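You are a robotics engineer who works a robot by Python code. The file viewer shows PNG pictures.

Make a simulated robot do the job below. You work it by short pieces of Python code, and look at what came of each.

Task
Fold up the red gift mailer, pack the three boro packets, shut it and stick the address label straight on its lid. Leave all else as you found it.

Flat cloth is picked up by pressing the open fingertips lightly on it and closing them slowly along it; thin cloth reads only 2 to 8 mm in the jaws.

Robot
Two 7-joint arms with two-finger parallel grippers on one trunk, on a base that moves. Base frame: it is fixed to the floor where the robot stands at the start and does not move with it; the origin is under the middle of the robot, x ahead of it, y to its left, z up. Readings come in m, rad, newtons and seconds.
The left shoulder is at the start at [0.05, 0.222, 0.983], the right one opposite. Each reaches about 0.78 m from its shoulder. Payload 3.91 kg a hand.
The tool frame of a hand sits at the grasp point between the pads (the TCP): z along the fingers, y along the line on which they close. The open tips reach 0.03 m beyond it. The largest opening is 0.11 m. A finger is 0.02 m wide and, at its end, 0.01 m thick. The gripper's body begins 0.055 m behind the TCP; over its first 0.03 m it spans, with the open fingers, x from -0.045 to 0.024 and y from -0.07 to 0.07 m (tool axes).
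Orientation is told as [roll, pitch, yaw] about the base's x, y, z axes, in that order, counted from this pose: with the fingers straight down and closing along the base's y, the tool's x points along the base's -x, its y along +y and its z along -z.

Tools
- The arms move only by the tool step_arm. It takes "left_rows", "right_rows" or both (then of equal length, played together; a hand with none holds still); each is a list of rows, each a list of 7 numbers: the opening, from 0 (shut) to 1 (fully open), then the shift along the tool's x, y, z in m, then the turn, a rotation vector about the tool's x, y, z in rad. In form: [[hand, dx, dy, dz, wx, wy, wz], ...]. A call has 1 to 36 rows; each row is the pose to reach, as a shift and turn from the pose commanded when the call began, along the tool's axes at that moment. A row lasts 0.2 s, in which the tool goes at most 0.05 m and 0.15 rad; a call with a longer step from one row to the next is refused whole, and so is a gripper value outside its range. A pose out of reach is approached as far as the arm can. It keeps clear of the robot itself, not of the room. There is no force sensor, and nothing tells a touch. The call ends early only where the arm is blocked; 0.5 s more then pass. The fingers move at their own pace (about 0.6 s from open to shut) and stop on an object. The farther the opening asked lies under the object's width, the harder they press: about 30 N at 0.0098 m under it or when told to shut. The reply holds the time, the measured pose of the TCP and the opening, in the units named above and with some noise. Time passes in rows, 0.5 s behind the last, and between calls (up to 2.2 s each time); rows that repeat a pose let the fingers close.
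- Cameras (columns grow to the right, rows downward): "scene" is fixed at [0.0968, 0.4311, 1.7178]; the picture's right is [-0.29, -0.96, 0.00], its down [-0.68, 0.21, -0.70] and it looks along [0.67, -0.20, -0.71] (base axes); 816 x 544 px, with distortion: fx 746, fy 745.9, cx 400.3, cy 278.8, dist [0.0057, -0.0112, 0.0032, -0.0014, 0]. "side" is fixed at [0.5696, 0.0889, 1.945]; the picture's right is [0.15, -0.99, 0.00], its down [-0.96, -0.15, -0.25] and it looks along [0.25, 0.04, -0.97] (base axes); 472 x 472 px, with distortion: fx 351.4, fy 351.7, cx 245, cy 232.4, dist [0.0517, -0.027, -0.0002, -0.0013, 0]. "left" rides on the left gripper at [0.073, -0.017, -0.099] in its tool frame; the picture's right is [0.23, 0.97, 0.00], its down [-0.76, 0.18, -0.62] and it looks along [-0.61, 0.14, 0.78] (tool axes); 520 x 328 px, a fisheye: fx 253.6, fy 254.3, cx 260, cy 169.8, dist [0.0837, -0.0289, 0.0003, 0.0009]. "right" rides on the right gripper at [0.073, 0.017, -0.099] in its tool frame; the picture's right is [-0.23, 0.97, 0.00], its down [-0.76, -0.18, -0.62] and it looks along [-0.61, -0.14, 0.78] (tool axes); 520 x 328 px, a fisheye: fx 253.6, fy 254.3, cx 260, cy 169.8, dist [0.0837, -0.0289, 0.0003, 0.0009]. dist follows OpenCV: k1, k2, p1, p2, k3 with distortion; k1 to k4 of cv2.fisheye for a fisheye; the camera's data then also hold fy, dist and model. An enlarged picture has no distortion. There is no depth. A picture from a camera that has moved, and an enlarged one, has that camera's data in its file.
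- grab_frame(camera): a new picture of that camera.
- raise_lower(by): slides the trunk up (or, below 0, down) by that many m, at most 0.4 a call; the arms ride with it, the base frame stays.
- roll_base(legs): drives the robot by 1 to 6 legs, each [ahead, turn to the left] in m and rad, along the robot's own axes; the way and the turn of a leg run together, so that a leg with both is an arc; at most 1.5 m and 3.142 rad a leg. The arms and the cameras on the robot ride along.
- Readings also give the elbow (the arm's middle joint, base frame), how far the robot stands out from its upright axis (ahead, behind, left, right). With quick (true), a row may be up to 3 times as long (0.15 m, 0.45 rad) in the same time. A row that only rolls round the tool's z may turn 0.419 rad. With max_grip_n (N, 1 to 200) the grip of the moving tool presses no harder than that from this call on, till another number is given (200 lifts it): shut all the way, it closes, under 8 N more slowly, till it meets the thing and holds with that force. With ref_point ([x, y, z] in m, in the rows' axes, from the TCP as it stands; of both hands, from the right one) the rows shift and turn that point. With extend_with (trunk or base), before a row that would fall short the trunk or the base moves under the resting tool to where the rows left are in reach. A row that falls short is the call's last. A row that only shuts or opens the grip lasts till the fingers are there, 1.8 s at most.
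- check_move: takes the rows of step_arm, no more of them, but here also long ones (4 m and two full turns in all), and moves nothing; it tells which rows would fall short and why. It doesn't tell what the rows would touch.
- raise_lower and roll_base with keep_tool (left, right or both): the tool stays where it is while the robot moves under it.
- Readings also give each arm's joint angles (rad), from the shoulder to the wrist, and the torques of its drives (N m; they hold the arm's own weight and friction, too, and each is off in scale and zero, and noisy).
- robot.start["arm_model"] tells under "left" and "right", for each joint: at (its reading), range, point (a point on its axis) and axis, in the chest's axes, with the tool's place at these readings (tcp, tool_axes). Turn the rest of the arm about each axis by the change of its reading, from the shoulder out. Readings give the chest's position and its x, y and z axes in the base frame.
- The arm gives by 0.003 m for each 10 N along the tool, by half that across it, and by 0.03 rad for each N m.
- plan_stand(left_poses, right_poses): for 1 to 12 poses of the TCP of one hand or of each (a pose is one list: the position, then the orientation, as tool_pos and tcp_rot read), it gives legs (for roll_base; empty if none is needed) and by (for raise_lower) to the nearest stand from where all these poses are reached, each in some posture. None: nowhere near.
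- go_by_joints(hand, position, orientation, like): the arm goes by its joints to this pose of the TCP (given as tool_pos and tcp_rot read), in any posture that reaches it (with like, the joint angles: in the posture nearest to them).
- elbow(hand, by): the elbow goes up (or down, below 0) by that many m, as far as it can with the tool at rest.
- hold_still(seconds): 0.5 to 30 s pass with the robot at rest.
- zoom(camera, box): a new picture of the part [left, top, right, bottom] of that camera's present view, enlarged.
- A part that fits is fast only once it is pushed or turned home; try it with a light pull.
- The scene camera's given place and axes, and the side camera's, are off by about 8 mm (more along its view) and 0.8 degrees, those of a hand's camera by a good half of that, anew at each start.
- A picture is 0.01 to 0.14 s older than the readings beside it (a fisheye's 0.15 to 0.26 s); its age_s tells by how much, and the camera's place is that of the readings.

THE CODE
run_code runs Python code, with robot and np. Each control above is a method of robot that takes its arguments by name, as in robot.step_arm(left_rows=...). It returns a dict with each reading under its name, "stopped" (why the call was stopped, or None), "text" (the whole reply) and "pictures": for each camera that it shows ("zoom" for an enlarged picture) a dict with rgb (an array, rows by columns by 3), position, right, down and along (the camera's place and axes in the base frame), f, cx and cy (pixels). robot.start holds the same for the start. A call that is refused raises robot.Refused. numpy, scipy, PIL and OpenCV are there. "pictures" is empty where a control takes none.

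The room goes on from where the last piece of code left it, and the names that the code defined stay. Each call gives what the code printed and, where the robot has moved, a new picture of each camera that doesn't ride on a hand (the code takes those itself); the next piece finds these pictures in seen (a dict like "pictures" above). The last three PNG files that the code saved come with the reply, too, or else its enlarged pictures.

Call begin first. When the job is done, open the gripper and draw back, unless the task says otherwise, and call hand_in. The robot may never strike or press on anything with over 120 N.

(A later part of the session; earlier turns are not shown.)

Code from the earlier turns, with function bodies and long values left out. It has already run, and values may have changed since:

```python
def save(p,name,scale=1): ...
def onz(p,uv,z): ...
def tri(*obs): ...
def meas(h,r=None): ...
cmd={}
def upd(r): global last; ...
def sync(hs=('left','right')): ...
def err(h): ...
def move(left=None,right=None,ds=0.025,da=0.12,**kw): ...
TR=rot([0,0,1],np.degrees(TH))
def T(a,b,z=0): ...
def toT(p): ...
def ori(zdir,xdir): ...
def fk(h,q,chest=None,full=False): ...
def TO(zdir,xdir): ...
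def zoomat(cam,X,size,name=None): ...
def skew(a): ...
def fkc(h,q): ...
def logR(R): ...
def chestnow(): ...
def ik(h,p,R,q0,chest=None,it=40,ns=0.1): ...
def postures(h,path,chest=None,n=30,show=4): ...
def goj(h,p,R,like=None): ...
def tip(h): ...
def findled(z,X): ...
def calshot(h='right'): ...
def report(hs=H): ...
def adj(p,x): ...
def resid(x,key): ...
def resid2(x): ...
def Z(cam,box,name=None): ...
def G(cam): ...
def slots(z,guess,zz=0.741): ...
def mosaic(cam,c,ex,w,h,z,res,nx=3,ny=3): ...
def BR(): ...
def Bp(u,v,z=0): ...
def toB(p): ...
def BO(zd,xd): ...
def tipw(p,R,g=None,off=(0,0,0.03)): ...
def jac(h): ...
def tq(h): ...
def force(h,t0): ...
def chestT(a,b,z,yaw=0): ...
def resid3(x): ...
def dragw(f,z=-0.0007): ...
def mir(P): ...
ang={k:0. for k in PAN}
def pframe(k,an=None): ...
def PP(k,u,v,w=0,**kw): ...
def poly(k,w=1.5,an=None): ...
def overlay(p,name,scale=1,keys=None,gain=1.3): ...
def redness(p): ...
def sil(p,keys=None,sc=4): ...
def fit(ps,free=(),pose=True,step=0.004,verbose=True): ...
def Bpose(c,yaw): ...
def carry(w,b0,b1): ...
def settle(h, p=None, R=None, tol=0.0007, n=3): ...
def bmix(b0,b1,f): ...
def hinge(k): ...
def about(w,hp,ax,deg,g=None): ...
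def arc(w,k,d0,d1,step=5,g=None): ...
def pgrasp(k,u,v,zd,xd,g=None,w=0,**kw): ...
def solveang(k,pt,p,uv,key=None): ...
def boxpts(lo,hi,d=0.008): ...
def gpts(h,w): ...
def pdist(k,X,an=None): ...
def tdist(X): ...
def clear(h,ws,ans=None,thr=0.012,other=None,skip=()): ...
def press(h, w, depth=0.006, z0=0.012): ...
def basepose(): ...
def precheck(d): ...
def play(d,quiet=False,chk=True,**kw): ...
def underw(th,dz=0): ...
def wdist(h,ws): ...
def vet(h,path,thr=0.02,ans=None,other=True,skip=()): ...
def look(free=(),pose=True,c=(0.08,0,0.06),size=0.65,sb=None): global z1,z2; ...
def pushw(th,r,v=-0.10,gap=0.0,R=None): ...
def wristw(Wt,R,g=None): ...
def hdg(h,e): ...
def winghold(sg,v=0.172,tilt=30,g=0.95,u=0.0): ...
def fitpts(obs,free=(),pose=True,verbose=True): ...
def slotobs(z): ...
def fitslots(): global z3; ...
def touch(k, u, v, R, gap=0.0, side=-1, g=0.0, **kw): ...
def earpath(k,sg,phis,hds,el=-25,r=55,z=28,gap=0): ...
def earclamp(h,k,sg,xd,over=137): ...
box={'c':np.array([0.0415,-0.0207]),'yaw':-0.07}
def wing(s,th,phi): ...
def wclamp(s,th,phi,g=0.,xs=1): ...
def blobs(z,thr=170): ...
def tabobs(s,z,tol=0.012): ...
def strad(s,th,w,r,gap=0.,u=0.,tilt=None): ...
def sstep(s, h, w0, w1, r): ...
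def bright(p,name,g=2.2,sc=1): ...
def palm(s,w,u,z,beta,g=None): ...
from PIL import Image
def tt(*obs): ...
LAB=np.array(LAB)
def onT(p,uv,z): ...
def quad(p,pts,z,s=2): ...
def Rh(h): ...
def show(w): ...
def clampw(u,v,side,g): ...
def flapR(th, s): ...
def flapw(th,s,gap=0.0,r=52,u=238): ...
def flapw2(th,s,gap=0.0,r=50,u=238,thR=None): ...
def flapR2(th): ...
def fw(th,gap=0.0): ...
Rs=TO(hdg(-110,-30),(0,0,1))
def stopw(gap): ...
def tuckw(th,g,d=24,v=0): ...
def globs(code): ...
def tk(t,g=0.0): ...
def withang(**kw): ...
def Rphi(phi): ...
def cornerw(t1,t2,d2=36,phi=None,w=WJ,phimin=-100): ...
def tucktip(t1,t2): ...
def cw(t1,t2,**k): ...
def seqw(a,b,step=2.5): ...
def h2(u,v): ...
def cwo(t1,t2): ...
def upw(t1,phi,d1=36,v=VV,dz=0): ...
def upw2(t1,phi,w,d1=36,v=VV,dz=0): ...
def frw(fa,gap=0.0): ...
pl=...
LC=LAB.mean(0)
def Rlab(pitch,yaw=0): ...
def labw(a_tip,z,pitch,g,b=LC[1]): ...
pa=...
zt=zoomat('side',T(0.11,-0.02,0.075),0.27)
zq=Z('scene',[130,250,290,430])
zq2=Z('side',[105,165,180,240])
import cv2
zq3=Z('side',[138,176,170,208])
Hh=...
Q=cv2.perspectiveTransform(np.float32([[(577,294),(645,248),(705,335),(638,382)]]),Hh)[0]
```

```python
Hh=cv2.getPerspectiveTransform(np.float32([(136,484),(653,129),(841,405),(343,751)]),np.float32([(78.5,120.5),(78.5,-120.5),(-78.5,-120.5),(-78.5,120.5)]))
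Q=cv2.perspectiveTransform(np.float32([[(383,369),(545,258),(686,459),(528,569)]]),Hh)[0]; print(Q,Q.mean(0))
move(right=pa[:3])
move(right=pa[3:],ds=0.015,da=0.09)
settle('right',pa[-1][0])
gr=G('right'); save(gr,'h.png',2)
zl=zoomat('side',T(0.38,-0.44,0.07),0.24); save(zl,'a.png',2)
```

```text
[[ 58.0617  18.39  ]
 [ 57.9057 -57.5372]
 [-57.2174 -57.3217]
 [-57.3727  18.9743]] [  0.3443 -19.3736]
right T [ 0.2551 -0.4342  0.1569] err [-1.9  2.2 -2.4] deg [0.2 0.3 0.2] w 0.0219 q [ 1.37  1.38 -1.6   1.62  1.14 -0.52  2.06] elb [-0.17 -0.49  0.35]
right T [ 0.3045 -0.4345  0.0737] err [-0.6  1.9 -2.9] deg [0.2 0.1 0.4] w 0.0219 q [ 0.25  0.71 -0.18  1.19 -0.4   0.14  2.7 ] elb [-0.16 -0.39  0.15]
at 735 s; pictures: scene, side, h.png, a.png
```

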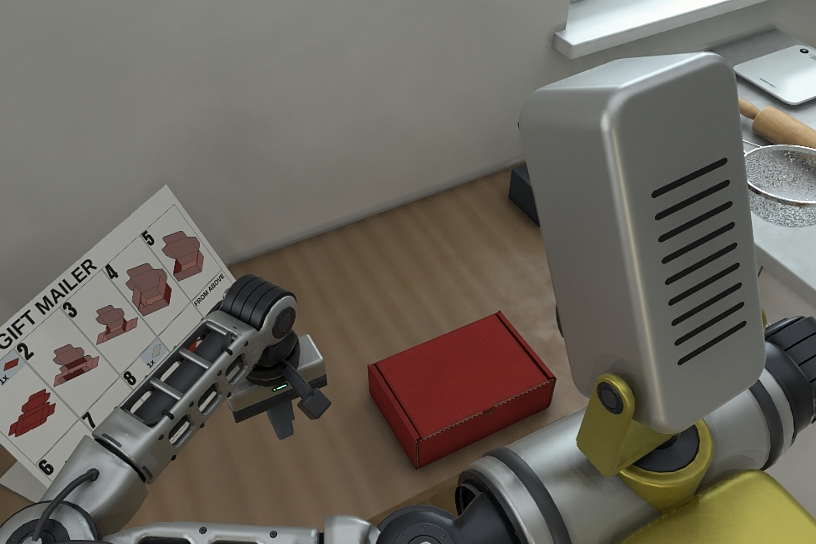

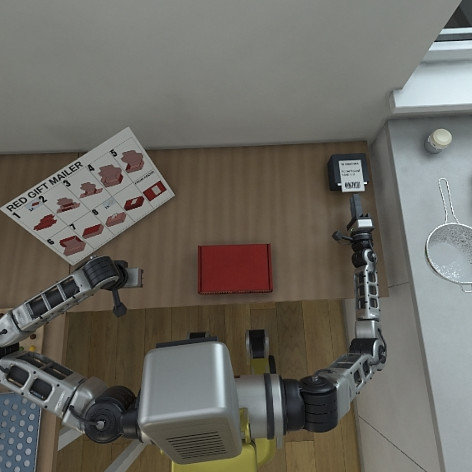

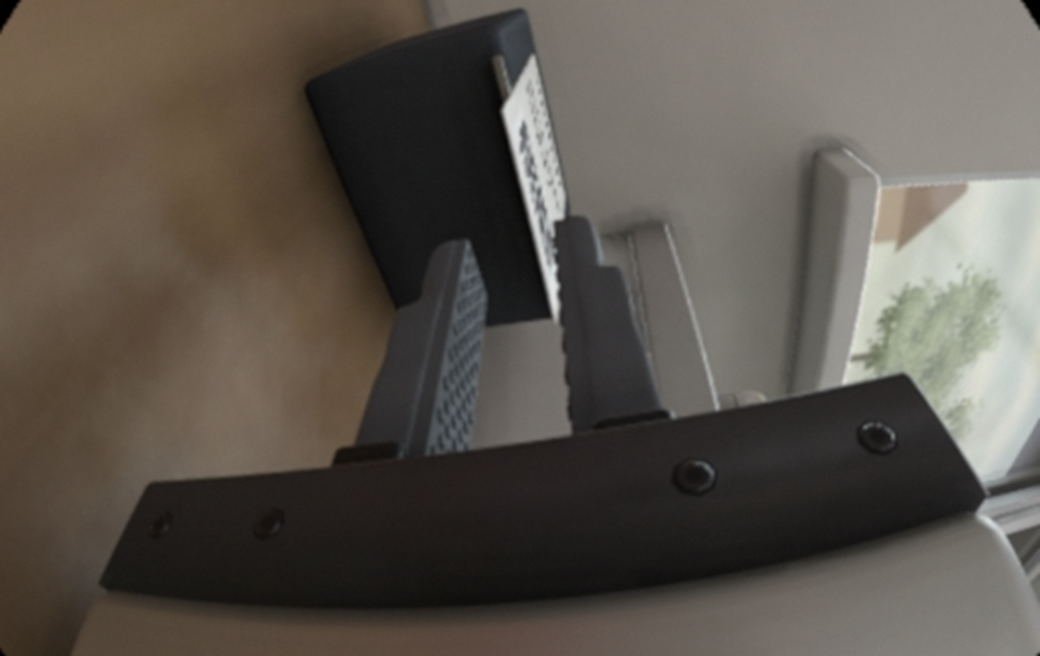

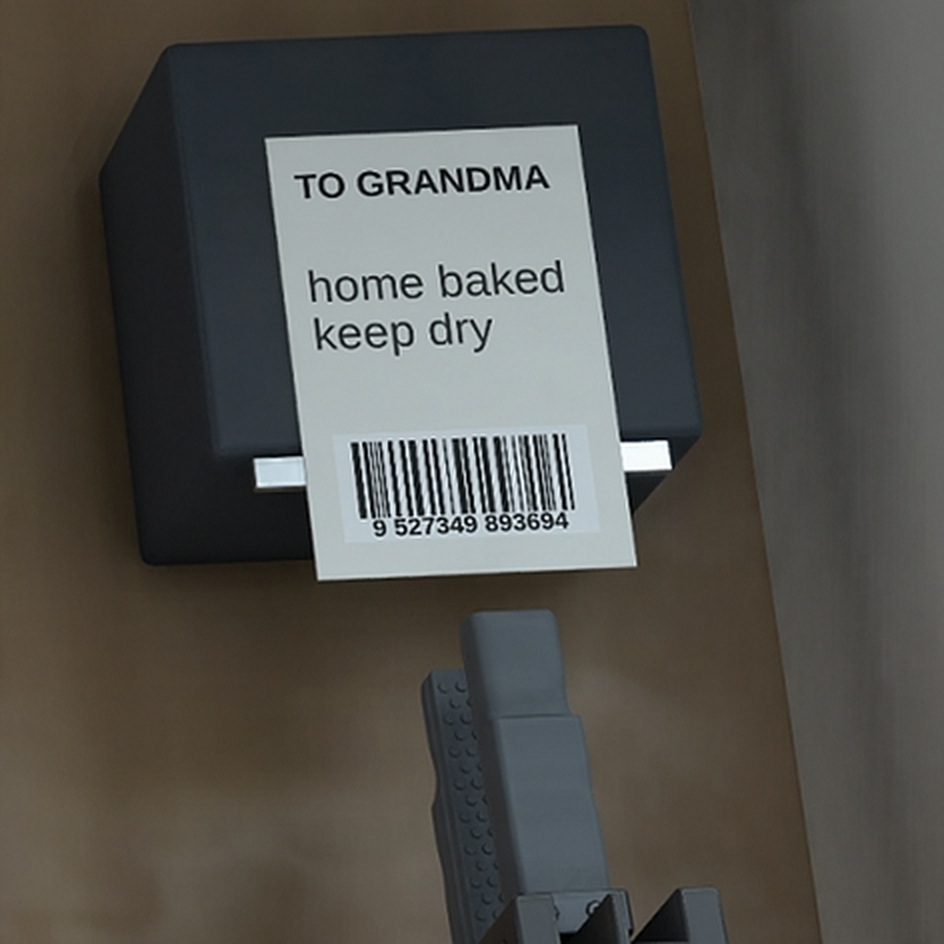

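```python
carry_=[labw(0.370,0.074,4,0.2),labw(0.365,0.11,4,0.0),labw(0.30,0.14,4,0.0),labw(0.25,0.14,4,0.0,b=-0.25),labw(0.24,0.13,4,0.0,b=-0.042),labw(0.24,0.088,8,0.0,b=-0.042)]
print(vet('right',carry_,-1))
wq=labw(0.3705,0.0738,3.5,0.2)
off=cmd['right'][0]-meas('right')[0]
move(right=[(wq[0]+off,wq[1],0.2)],ds=0.006)
settle('right',wq[0])
report(('right',))
gr=G('right'); save(gr,'h.png',2)
zr=robot.zoom(camera='right',box=[200,40,330,170])['pictures']['zoom']; Image.fromarray(np.clip(zr['rgb']*1.5,0,255).astype('uint8')).resize((820,820)).save('b.png')
zl=zoomat('side',T(0.38,-0.44,0.07),0.24); save(zl,'a.png',2)
```

```text
wrist dist 0.339..0.533 26 | right clear
  reach ok
True
right T [ 0.3423 -0.438   0.0756] err [ 0.8  0.3 -2.8] deg [ 0.1 -0.1  0.4] w 0.0219 q [ 0.43  0.64 -0.21  0.98 -0.41  0.23  2.64] elb [-0.12 -0.37  0.15]
right T [ 0.3417 -0.4379  0.0766] err [ 0.1  0.8 -0.8] deg [ 0.1 -0.2  0.4] w 0.0219 q [ 0.43  0.64 -0.21  0.97 -0.41  0.24  2.64] elb [-0.12 -0.37  0.15]
at 738 s; pictures: scene, side, h.png, b.png, a.png
```

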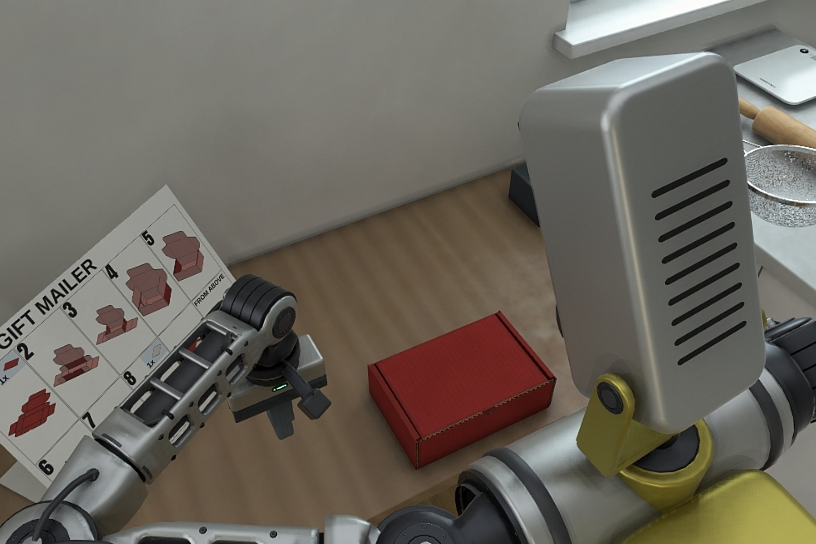

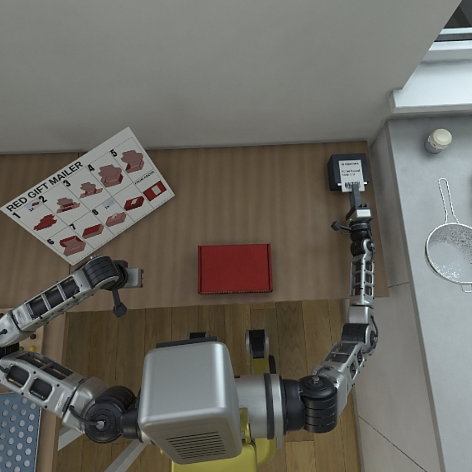

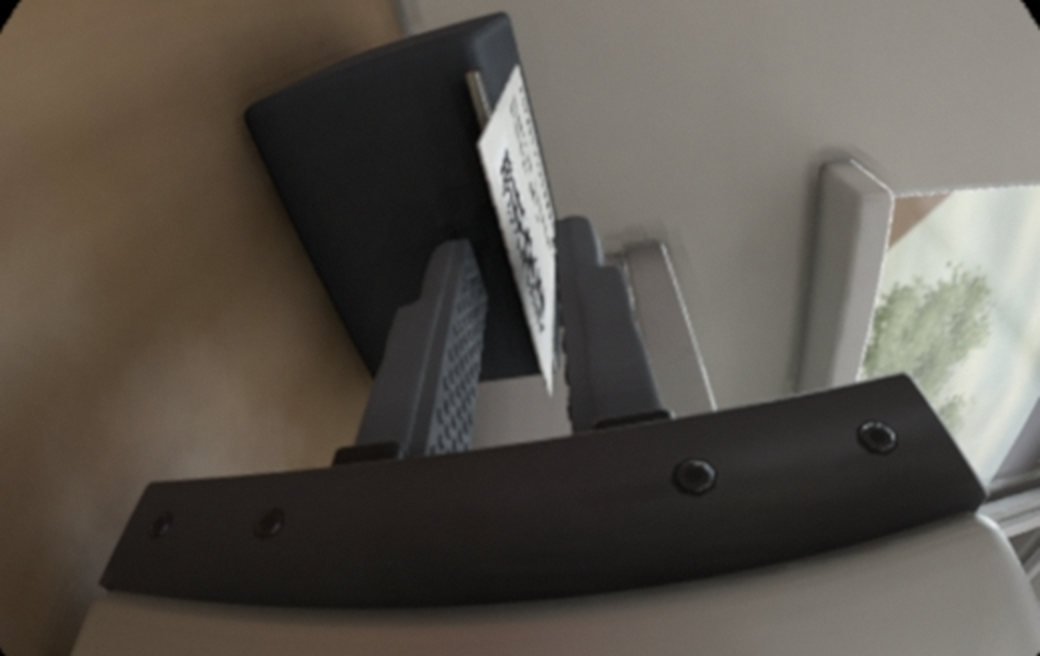

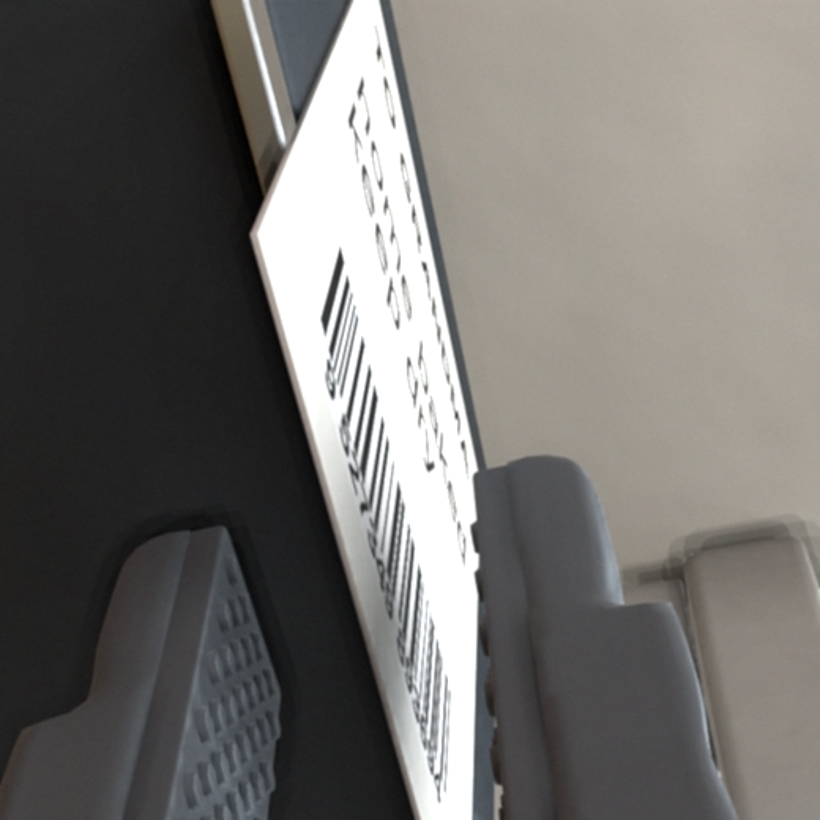

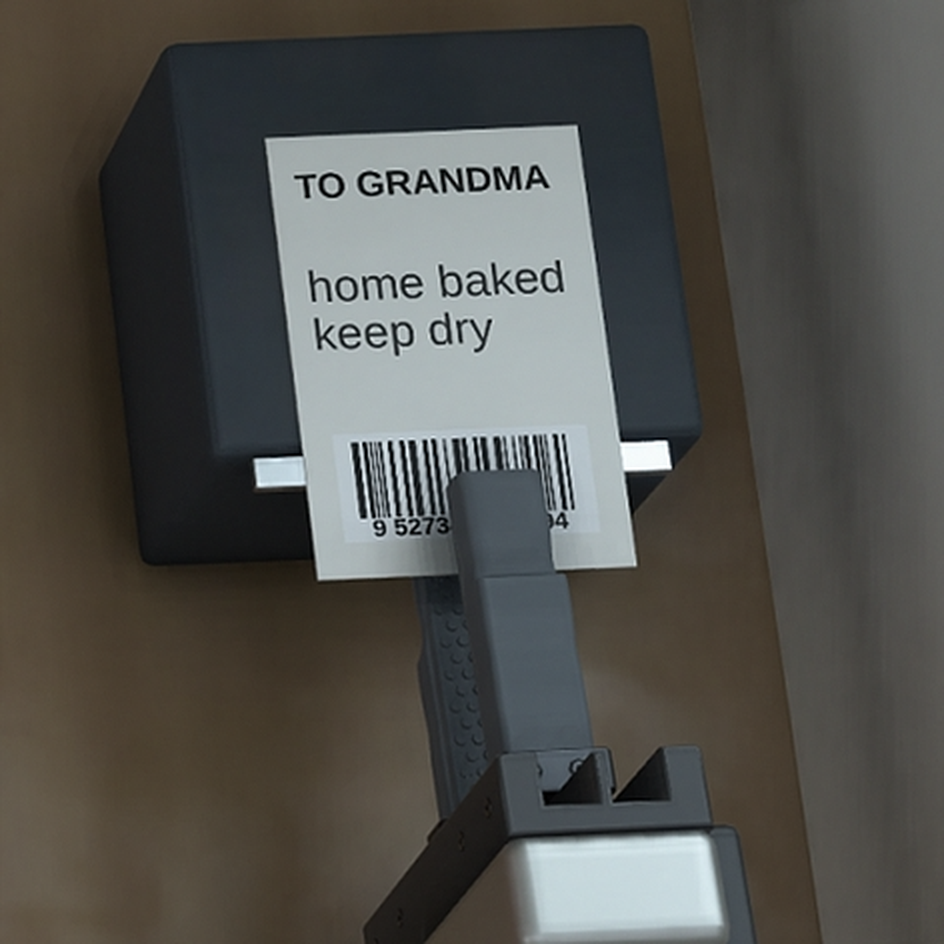

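```python
wq=labw(0.3705,0.0742,2.2,0.2)
off=cmd['right'][0]-meas('right')[0]
move(right=[(wq[0]+off,wq[1],0.2)],ds=0.006)
settle('right',wq[0])
p=cmd['right'][0]
move(right=[(p,wq[1],0.065)]*2)
zr=robot.zoom(camera='right',box=[215,70,305,160])['pictures']['zoom']; Image.fromarray(np.clip(zr['rgb']*1.3,0,255).astype('uint8')).resize((820,820)).save('b.png')
```

```text
right T [ 0.34   -0.4348  0.074 ] err [-0.4  2.4 -2.2] deg [0.2 0.1 0.4] w 0.0219 q [ 0.41  0.61 -0.17  0.97 -0.41  0.26  2.6 ] elb [-0.12 -0.37  0.14]
right T [ 0.3404 -0.4341  0.0754] err [-0.6  3.3 -2.2] deg [ 0.2  0.1 -0.1] w 0.0082 q [ 0.41  0.61 -0.17  0.98 -0.41  0.25  2.6 ] elb [-0.12 -0.36  0.15]
at 741 s; pictures: scene, side, b.png
```

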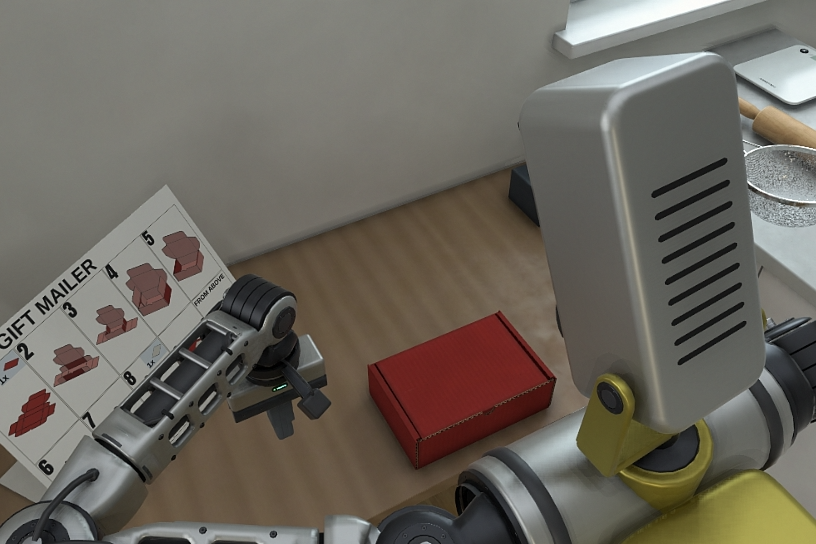

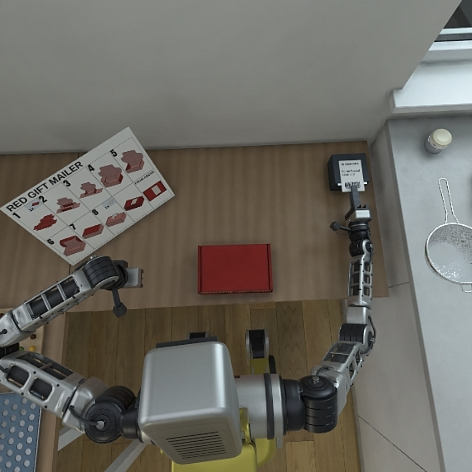

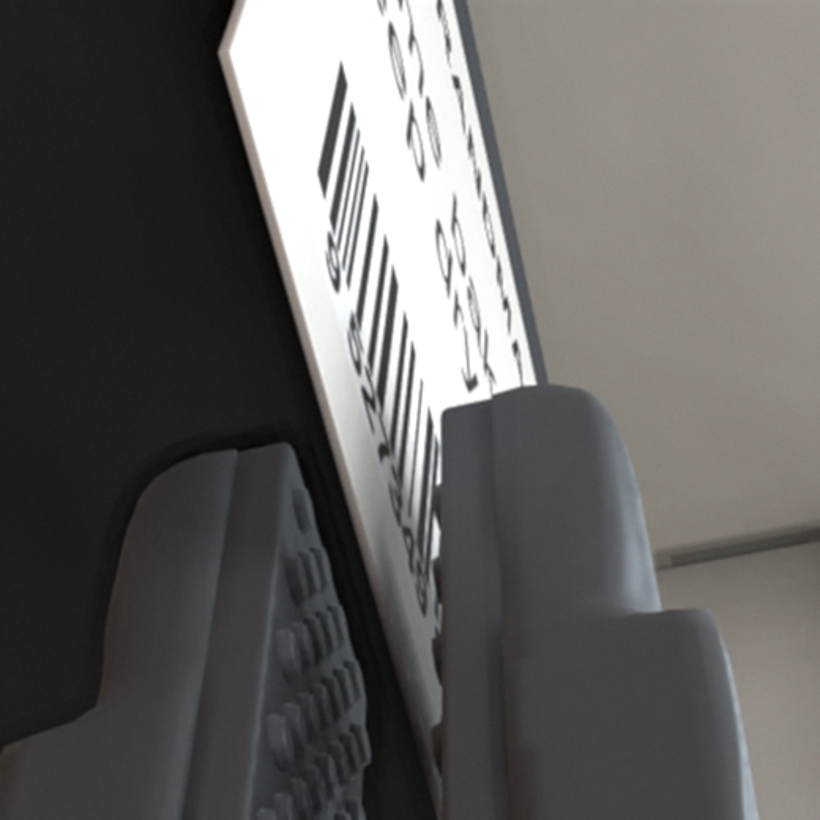

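```python
p=cmd['right'][0]+np.array([0,0,0.0013]); Rq=wq[1]
move(right=[(p,Rq,0.065),(p,Rq,0.065)])
move(right=[(p,Rq,0.0)]*2,max_grip_n=200)
r=robot.hold_still(seconds=0.6); upd(r); print(r['right_width'])
GR=meas('right')
zl=zoomat('side',T(0.38,-0.44,0.07),0.24); save(zl,'a.png',2); zl_grasp=zl
t0_=tq('right')
move(right=[(p+np.array([0,0,0.008]),Rq,0.0)],ds=0.002)
print(force('right',t0_))
gr=G('right'); save(gr,'h.png',2)
zl=zoomat('side',T(0.38,-0.44,0.07),0.24); save(zl,'b.png',2)
```

```text
right T [ 0.3395 -0.4364  0.0775] err [-1.5  1.1 -1.4] deg [ 0.2  0.1 -0.1] w 0.0082 q [ 0.41  0.61 -0.17  0.98 -0.41  0.24  2.6 ] elb [-0.12 -0.36  0.15]
right T [ 0.3413 -0.436   0.078 ] err [ 0.3  1.4 -0.9] deg [ 0.1 -0.2 -0.1] w 0.0 q [ 0.41  0.61 -0.16  0.98 -0.41  0.25  2.6 ] elb [-0.12 -0.36  0.14]
0.0
right T [ 0.3397 -0.4365  0.0854] err [-1.3  0.9 -1.5] deg [ 0.2 -0.  -0.1] w 0.0 q [ 0.41  0.64 -0.19  1.02 -0.4   0.22  2.62] elb [-0.13 -0.37  0.15]
[ 1.929   0.4125 -2.9192]
at 744 s; pictures: scene, side, a.png, h.png, b.png
```

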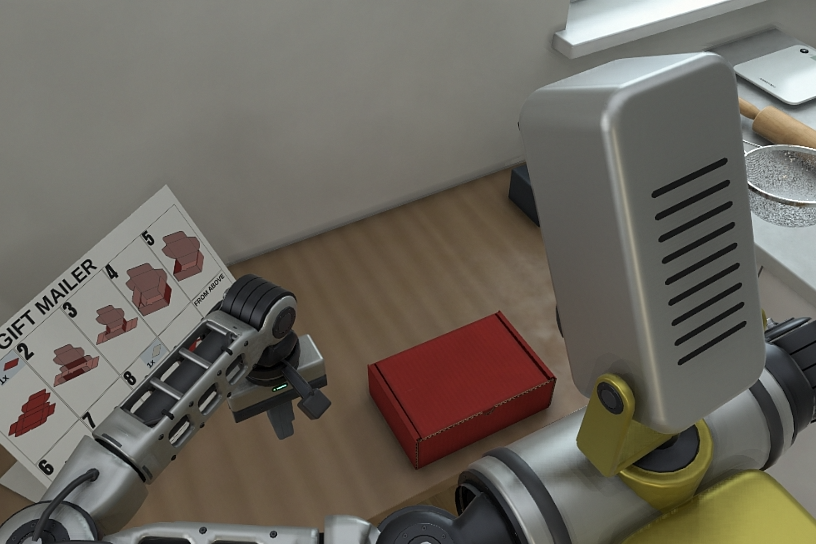

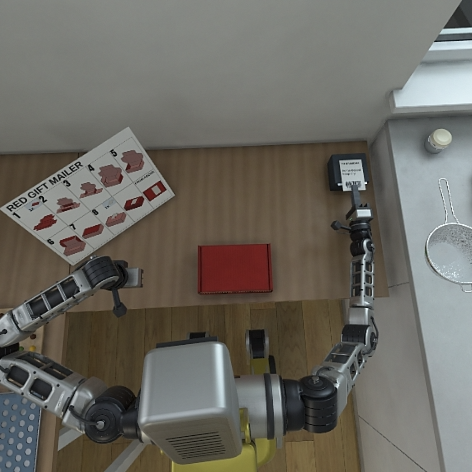

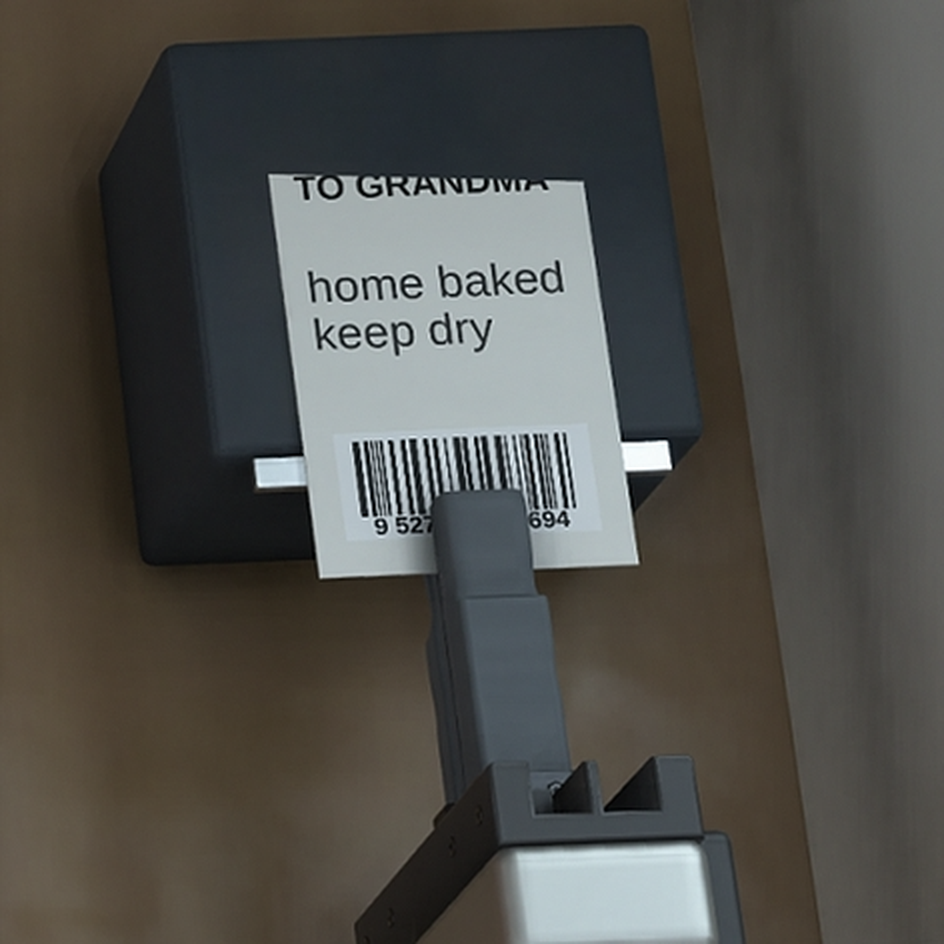

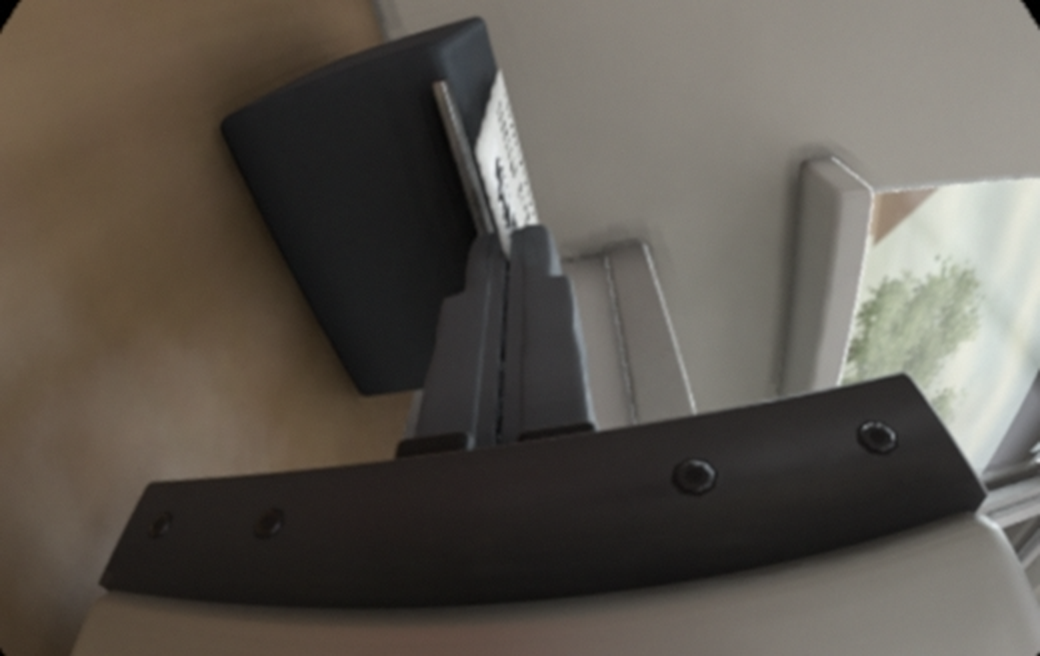

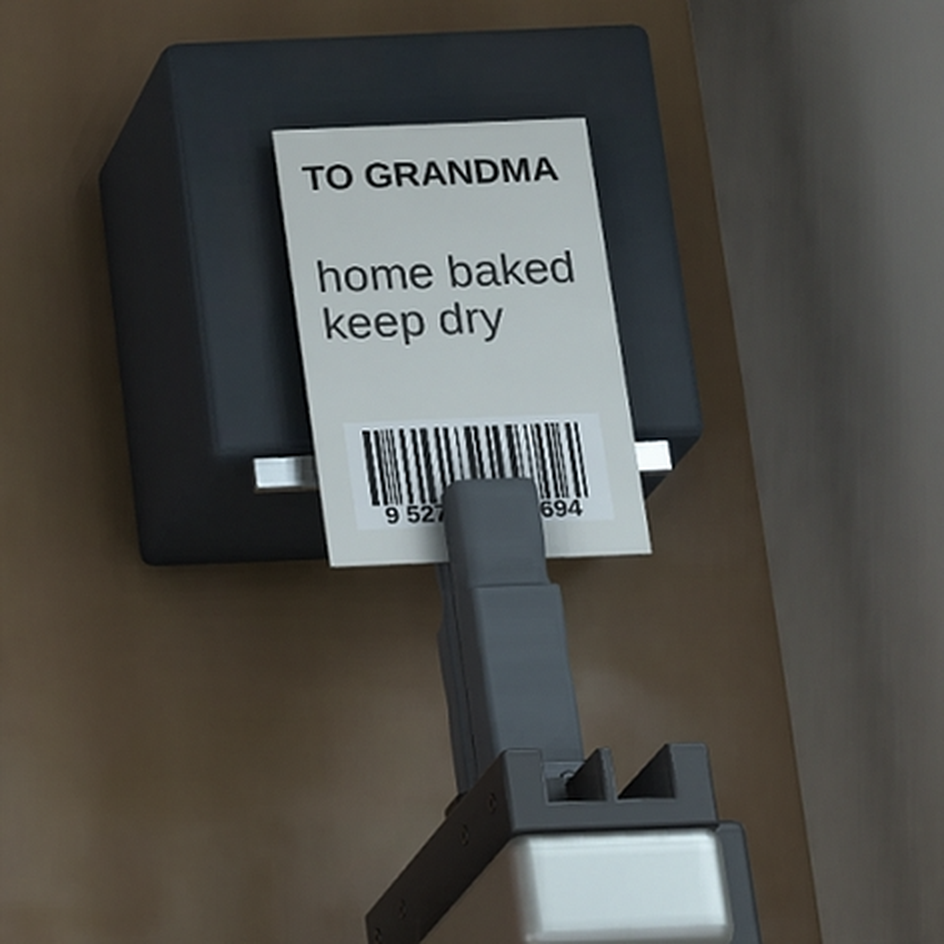

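```python
move(right=[labw(0.368,0.10,2.2,0.0),labw(0.34,0.15,3,0.0),labw(0.27,0.17,3,0.0,b=-0.40)],ds=0.015)
r=robot.roll_base(legs=[[-0.16,0]]); upd(r); sync(('left','right'))
print(r['stopped'], basepose(), toT(chestnow()[0]))
report(('left','right'))
def Rbl(pitch,yaw=0.0): return BO(hdg(yaw,-pitch),(-np.sin(np.radians(yaw)),np.cos(np.radians(yaw)),0))
def boxw(u,v,z,pitch,g=0.0,yaw=0.0):
    R=Rbl(pitch,yaw); return (Bp(u,v,z)-0.03*R[:,2],R,g)
pc_=[labw(0.08,0.17,5,0.0,b=-0.30),boxw(-0.04,-0.02,0.16,8),boxw(-0.04,-0.02,0.115,10)]
print(vet('right',pc_+[boxw(-0.04,-0.02,0.093,10.3)],0.03))
```

```text
right T [ 0.2399 -0.3974  0.1685] err [-0.1  2.6 -3.1] deg [-0.1  0.1  0.3] w 0.0 q [-0.1   0.9   0.02  1.79 -0.07 -0.18  2.53] elb [-0.24 -0.43  0.18]
None (np.float64(-0.44709726684772494), np.float64(0.025558851889382915), 0.0020000000000000018) [-0.4459  0.0263  0.3629]
left T [-0.0995  0.2727  0.2209] err [0. 0. 0.] deg [0. 0. 0.] w 0.0003 q [ 1.71  1.14 -1.54  2.2   1.71 -1.66  1.06] elb [-0.26  0.51  0.38]
right T [ 0.0814 -0.3972  0.1698] err [0. 0. 0.] deg [0. 0. 0.] w 0.0 q [-0.09  0.9   0.02  1.78 -0.07 -0.18  2.53] elb [-0.39 -0.43  0.18]
wrist dist 0.306..0.382 19 | right fing-/front 9mm@18; fing-/lid 10mm@18; fing-/tuck 12mm@18; fing+/lid 20mm@18; fing+/front 24mm@18; fing+/tuck 27mm@18
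  reach ok
True
at 748 s; pictures: scene, side
```

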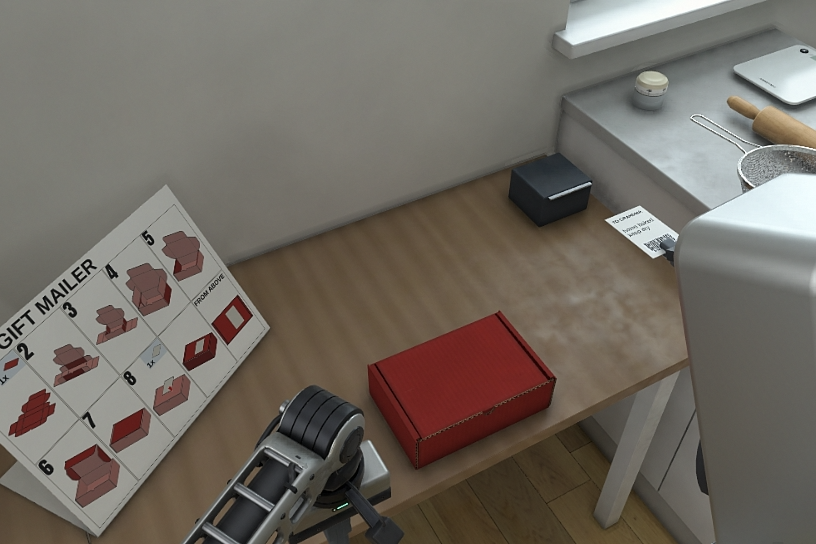

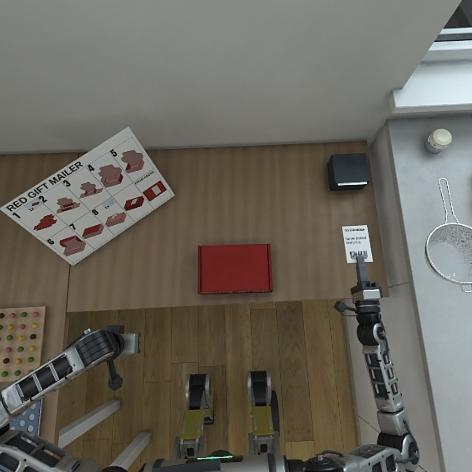

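```python
move(right=pc_[:2],ds=0.02)
move(right=pc_[2:],ds=0.008)
settle('right',pc_[2][0])
zt=zoomat('side',T(0.11,-0.02,0.075),0.27); bright(zt,'a.png',1.2,2)
zc=zoomat('scene',T(0.10,-0.01,0.06),0.36); bright(zc,'b.png',1.2,2)
gr=G('right'); save(gr,'h.png',2)
```

```text
right T [ 0.0392 -0.0403  0.1623] err [ 0.2  0.4 -1.9] deg [ 0.2 -0.2  0.3] w 0.0 q [ 0.07  0.03 -0.6   2.04 -0.8  -0.89  2.32] elb [-0.36 -0.19  0.07]
right T [ 0.0407 -0.0409  0.1197] err [ 1.5 -0.2 -0.5] deg [-0.1  0.2  0.1] w 0.0 q [ 0.03  0.04 -0.59  1.95 -0.84 -0.83  2.4 ] elb [-0.37 -0.2   0.06]
at 756 s; pictures: scene, side, a.png, b.png, h.png
```

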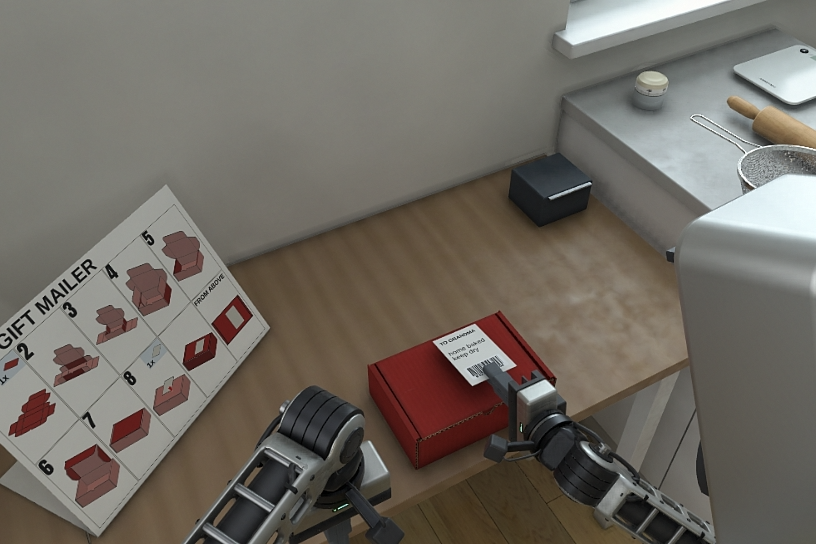

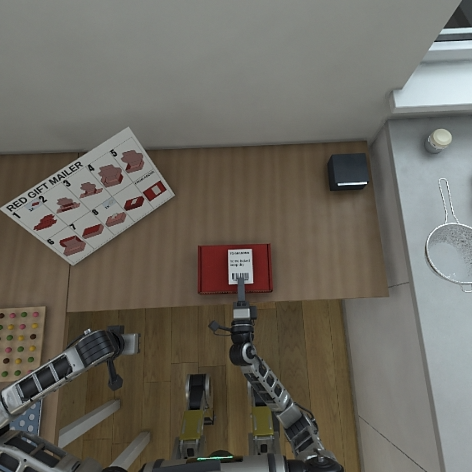

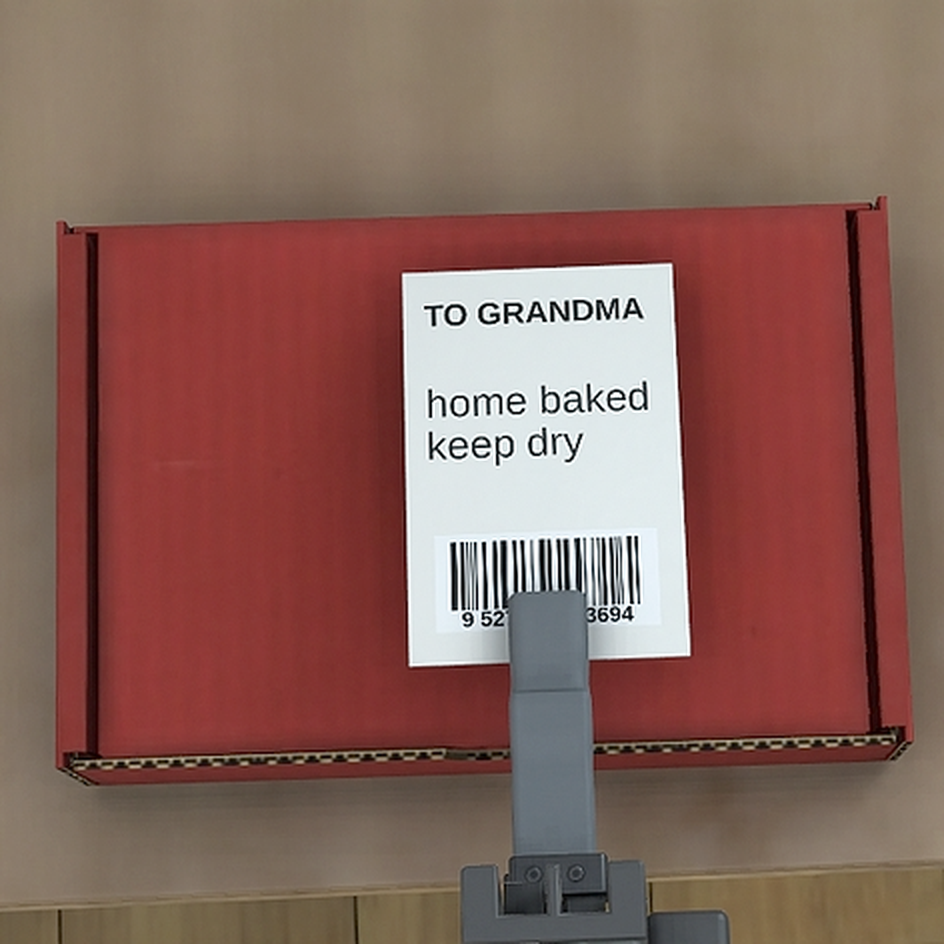

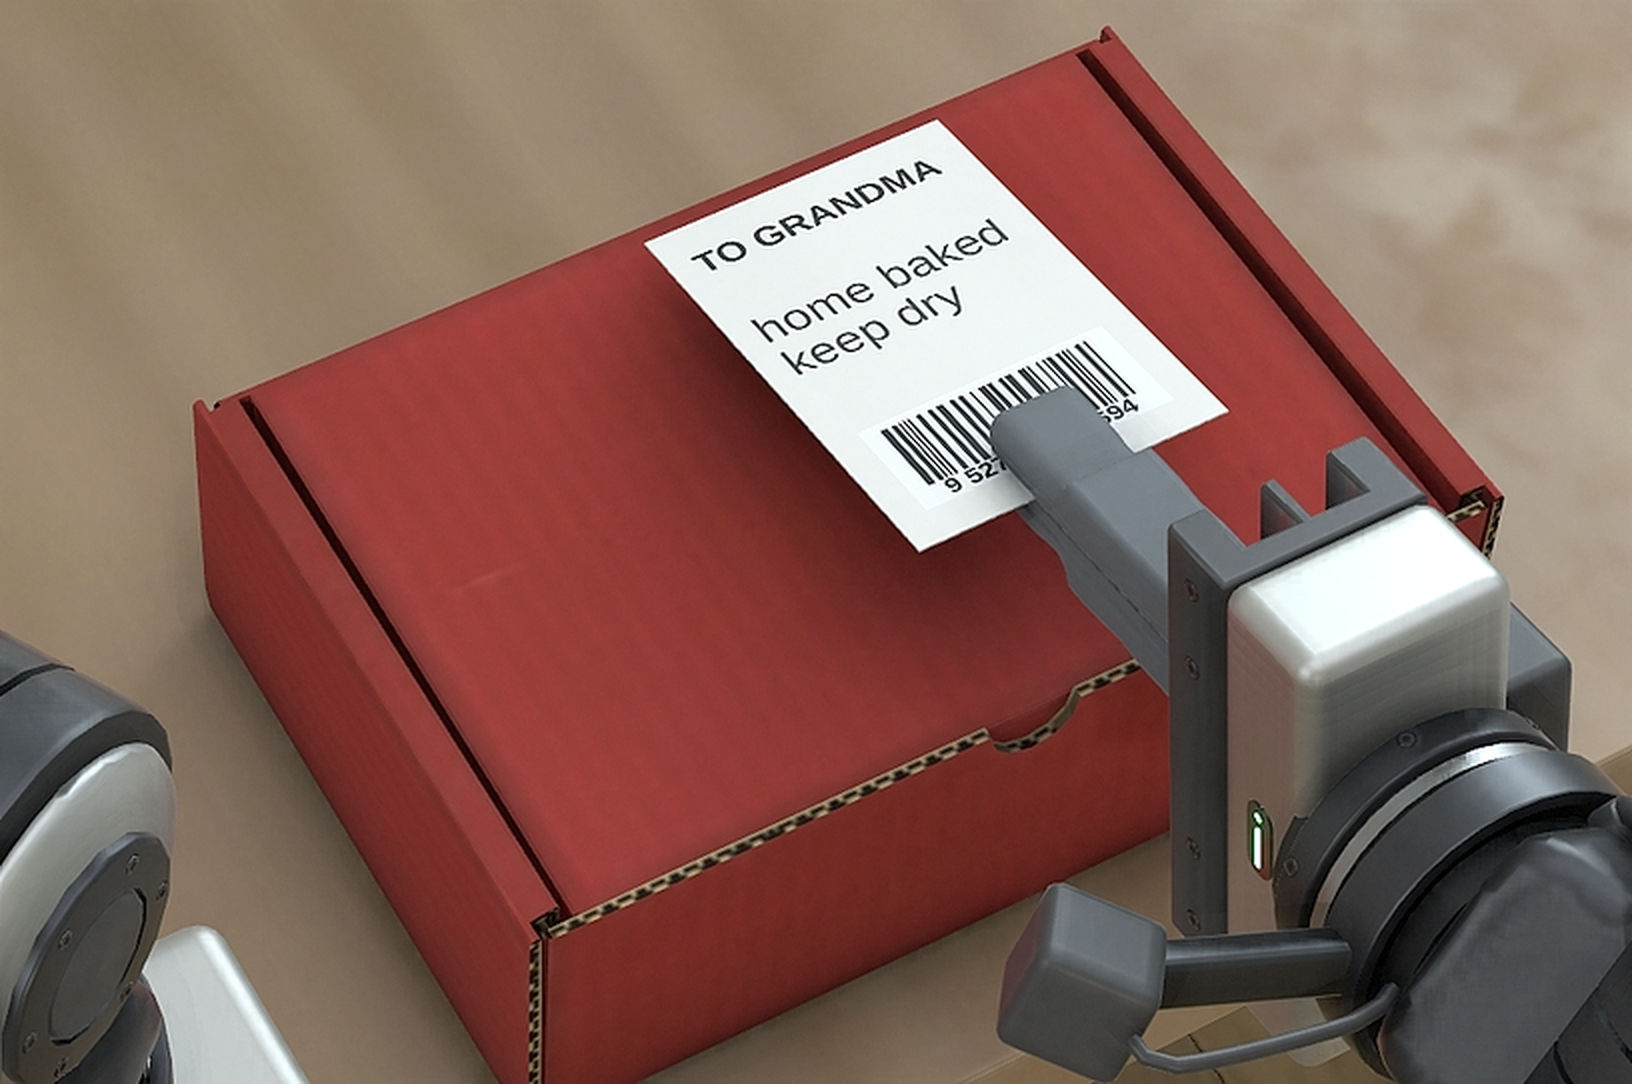

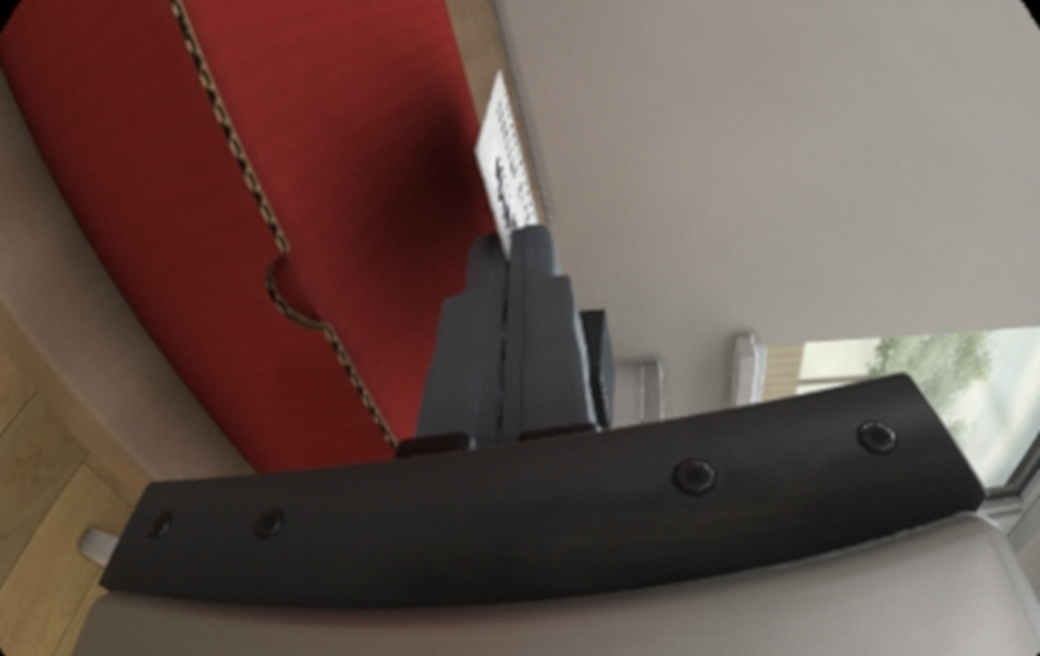

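```python
def labcorners(pic,init):
    # refine 4 corners (1x px) by fitting edges of the white label
    im=pic['rgb'].astype(float)[...,1]
    from scipy.ndimage import map_coordinates as mc
    P=np.array(init,float); lines=[]
    for i in range(4):
        a,b=P[i],P[(i+1)%4]; d=(b-a)/np.linalg.norm(b-a); n=np.array([d[1],-d[0]]); 
        if (a-P.mean(0))@n<0: n=-n
        pts=[]
        for t in np.linspace(0.06,0.94,45):
            q=a+(b-a)*t; s=np.linspace(-4,4,33); v=mc(im,[(q[1]+s*n[1]),(q[0]+s*n[0])],order=1)
            hi,lo=v[:5].mean(),v[-5:].mean()
            if hi-lo<70: continue
            m=(hi+lo)/2; j=np.where((v[:-1]>=m)&(v[1:]<m))[0]
            if len(j)!=1: continue
            j=j[0]; ss=s[j]+(v[j]-m)/(v[j]-v[j+1])*(s[1]-s[0]); pts.append(q+ss*n)
        pts=np.array(pts)
        for _ in range(2):
            c=pts.mean(0); u_,s_,vt=np.linalg.svd(pts-c); e=np.abs((pts-c)@vt[1]); pts=pts[e<max(0.3,2*np.median(e))]
        c=pts.mean(0); vt=np.linalg.svd(pts-c)[2]; lines.append((vt[1],vt[1]@c))
    out=[]
    for i in range(4):
        (n1,d1),(n2,d2)=lines[i-1],lines[i]; out.append(np.linalg.solve(np.array([n1,n2]),[d1,d2]))
    return np.array(out)
def labpose(p1,i1,p2,i2):
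    c1=labcorners(p1,np.array(i1)/2); c2=labcorners(p2,np.array(i2)/2)
    Q=np.array([toB(tri((p1,a),(p2,b))[0]) for a,b in zip(c1,c2)])*1000
    d=(Q[0]-Q[3])+(Q[1]-Q[2]); e=(Q[0]-Q[1])+(Q[3]-Q[2])
    print(Q.round(1),'centre',Q.mean(0).round(1),'yaw',np.degrees(np.arctan2(d[1],d[0])).round(2),np.degrees(np.arctan2(-e[0],e[1])).round(2),'pitch',np.degrees(np.arctan2(-d[2],d[0])).round(2))
    return Q
Q=labpose(zt,[(402,273),(672,263),(691,656),(409,666)],zc,[(645,243),(937,120),(1228,410),(919,552)])
for uv,z in [((97,233),0.0758),((846,210),0.0758),((98,752),0.0725),((870,730),0.0725),((57,500),0.0765),((900,500),0.0765)]:
    print(toB(np.ravel(onz(zt,h2(*uv),0.740+z)))*1000)
print(toB(tip('right'))*1000 if True else '')
```

```text
[[ 54.8  19.7  98.9]
 [ 55.4 -56.3  98.9]
 [-56.8 -57.1 119.2]
 [-57.5  19.  119.2]] centre [ -1.  -18.7 109.1] yaw 0.37 0.45 pitch 10.27
[ 73.5775 107.981   75.8   ]
[  73.8376 -107.928    75.8   ]
[-74.0756 108.0706  72.5   ]
[ -74.5121 -108.1075   72.5   ]
[ -3.4567 119.2006  76.5   ]
[ -10.6637 -119.342    76.5   ]
[-40.6801 -19.3737 114.9647]
at 756 s; pictures: none, as the robot has not moved
```

```python
def Rbk(lean): return BO((-np.sin(np.radians(lean)),0,-np.cos(np.radians(lean))),(1,0,0))
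def bkw(u_face,ztip,lean=9,g=0.42,v=-0.0195):
    # u_face: u of the fingers' far side at the label's edge height 0.0967
    R=Rbk(lean); t=np.tan(np.radians(lean))
    uc=u_face-0.010/np.cos(np.radians(lean))-(0.0967-ztip)*t
    return (Bp(uc,v,ztip)-0.03*R[:,2],R,g)
wfin=boxw(-0.0385,-0.0203,0.0925,10.2)
wb=bkw(-0.0565,0.083); show(wb)
pb=[(T(0.0,0.25,0.25),Rh(120),0.42),(T(0.06,0.2,0.25),Rh(60),0.42),(T(0.09,0.12,0.24),Rh(0),0.42),(wb[0]+TR@np.array([0.012,0,0.075]),wb[1],0.42),wb]
print(vet('left',pb,0.03))
print(clear('left',[wb],None,0.04,other=wfin))
```

```text
T [ 0.0446 -0.0403  0.1126] z [-0.1564  0.0022 -0.9877] x [ 0.9876 -0.0137 -0.1564] 0.42
wrist dist 0.317..0.564 32 | left fing-/OTHER -2mm@29; fing+/OTHER -1mm@29; body/OTHER 2mm@30; fing+/front 8mm@31; fing-/front 8mm@31; fing+/lid 9mm@31; fing-/lid 9mm@31; fing-/tuck 12mm@31; fing+/tuck 12mm@31; wrist/OTHER 29mm@31
  reach ok
True
left body/OTHER -4mm@0; fing+/OTHER -3mm@0; fing-/OTHER -1mm@0; fing+/front 8mm@0; fing-/front 8mm@0; fing+/lid 9mm@0; fing-/lid 9mm@0; fing-/tuck 12mm@0; fing+/tuck 12mm@0
None
at 756 s; pictures: scene, side
```

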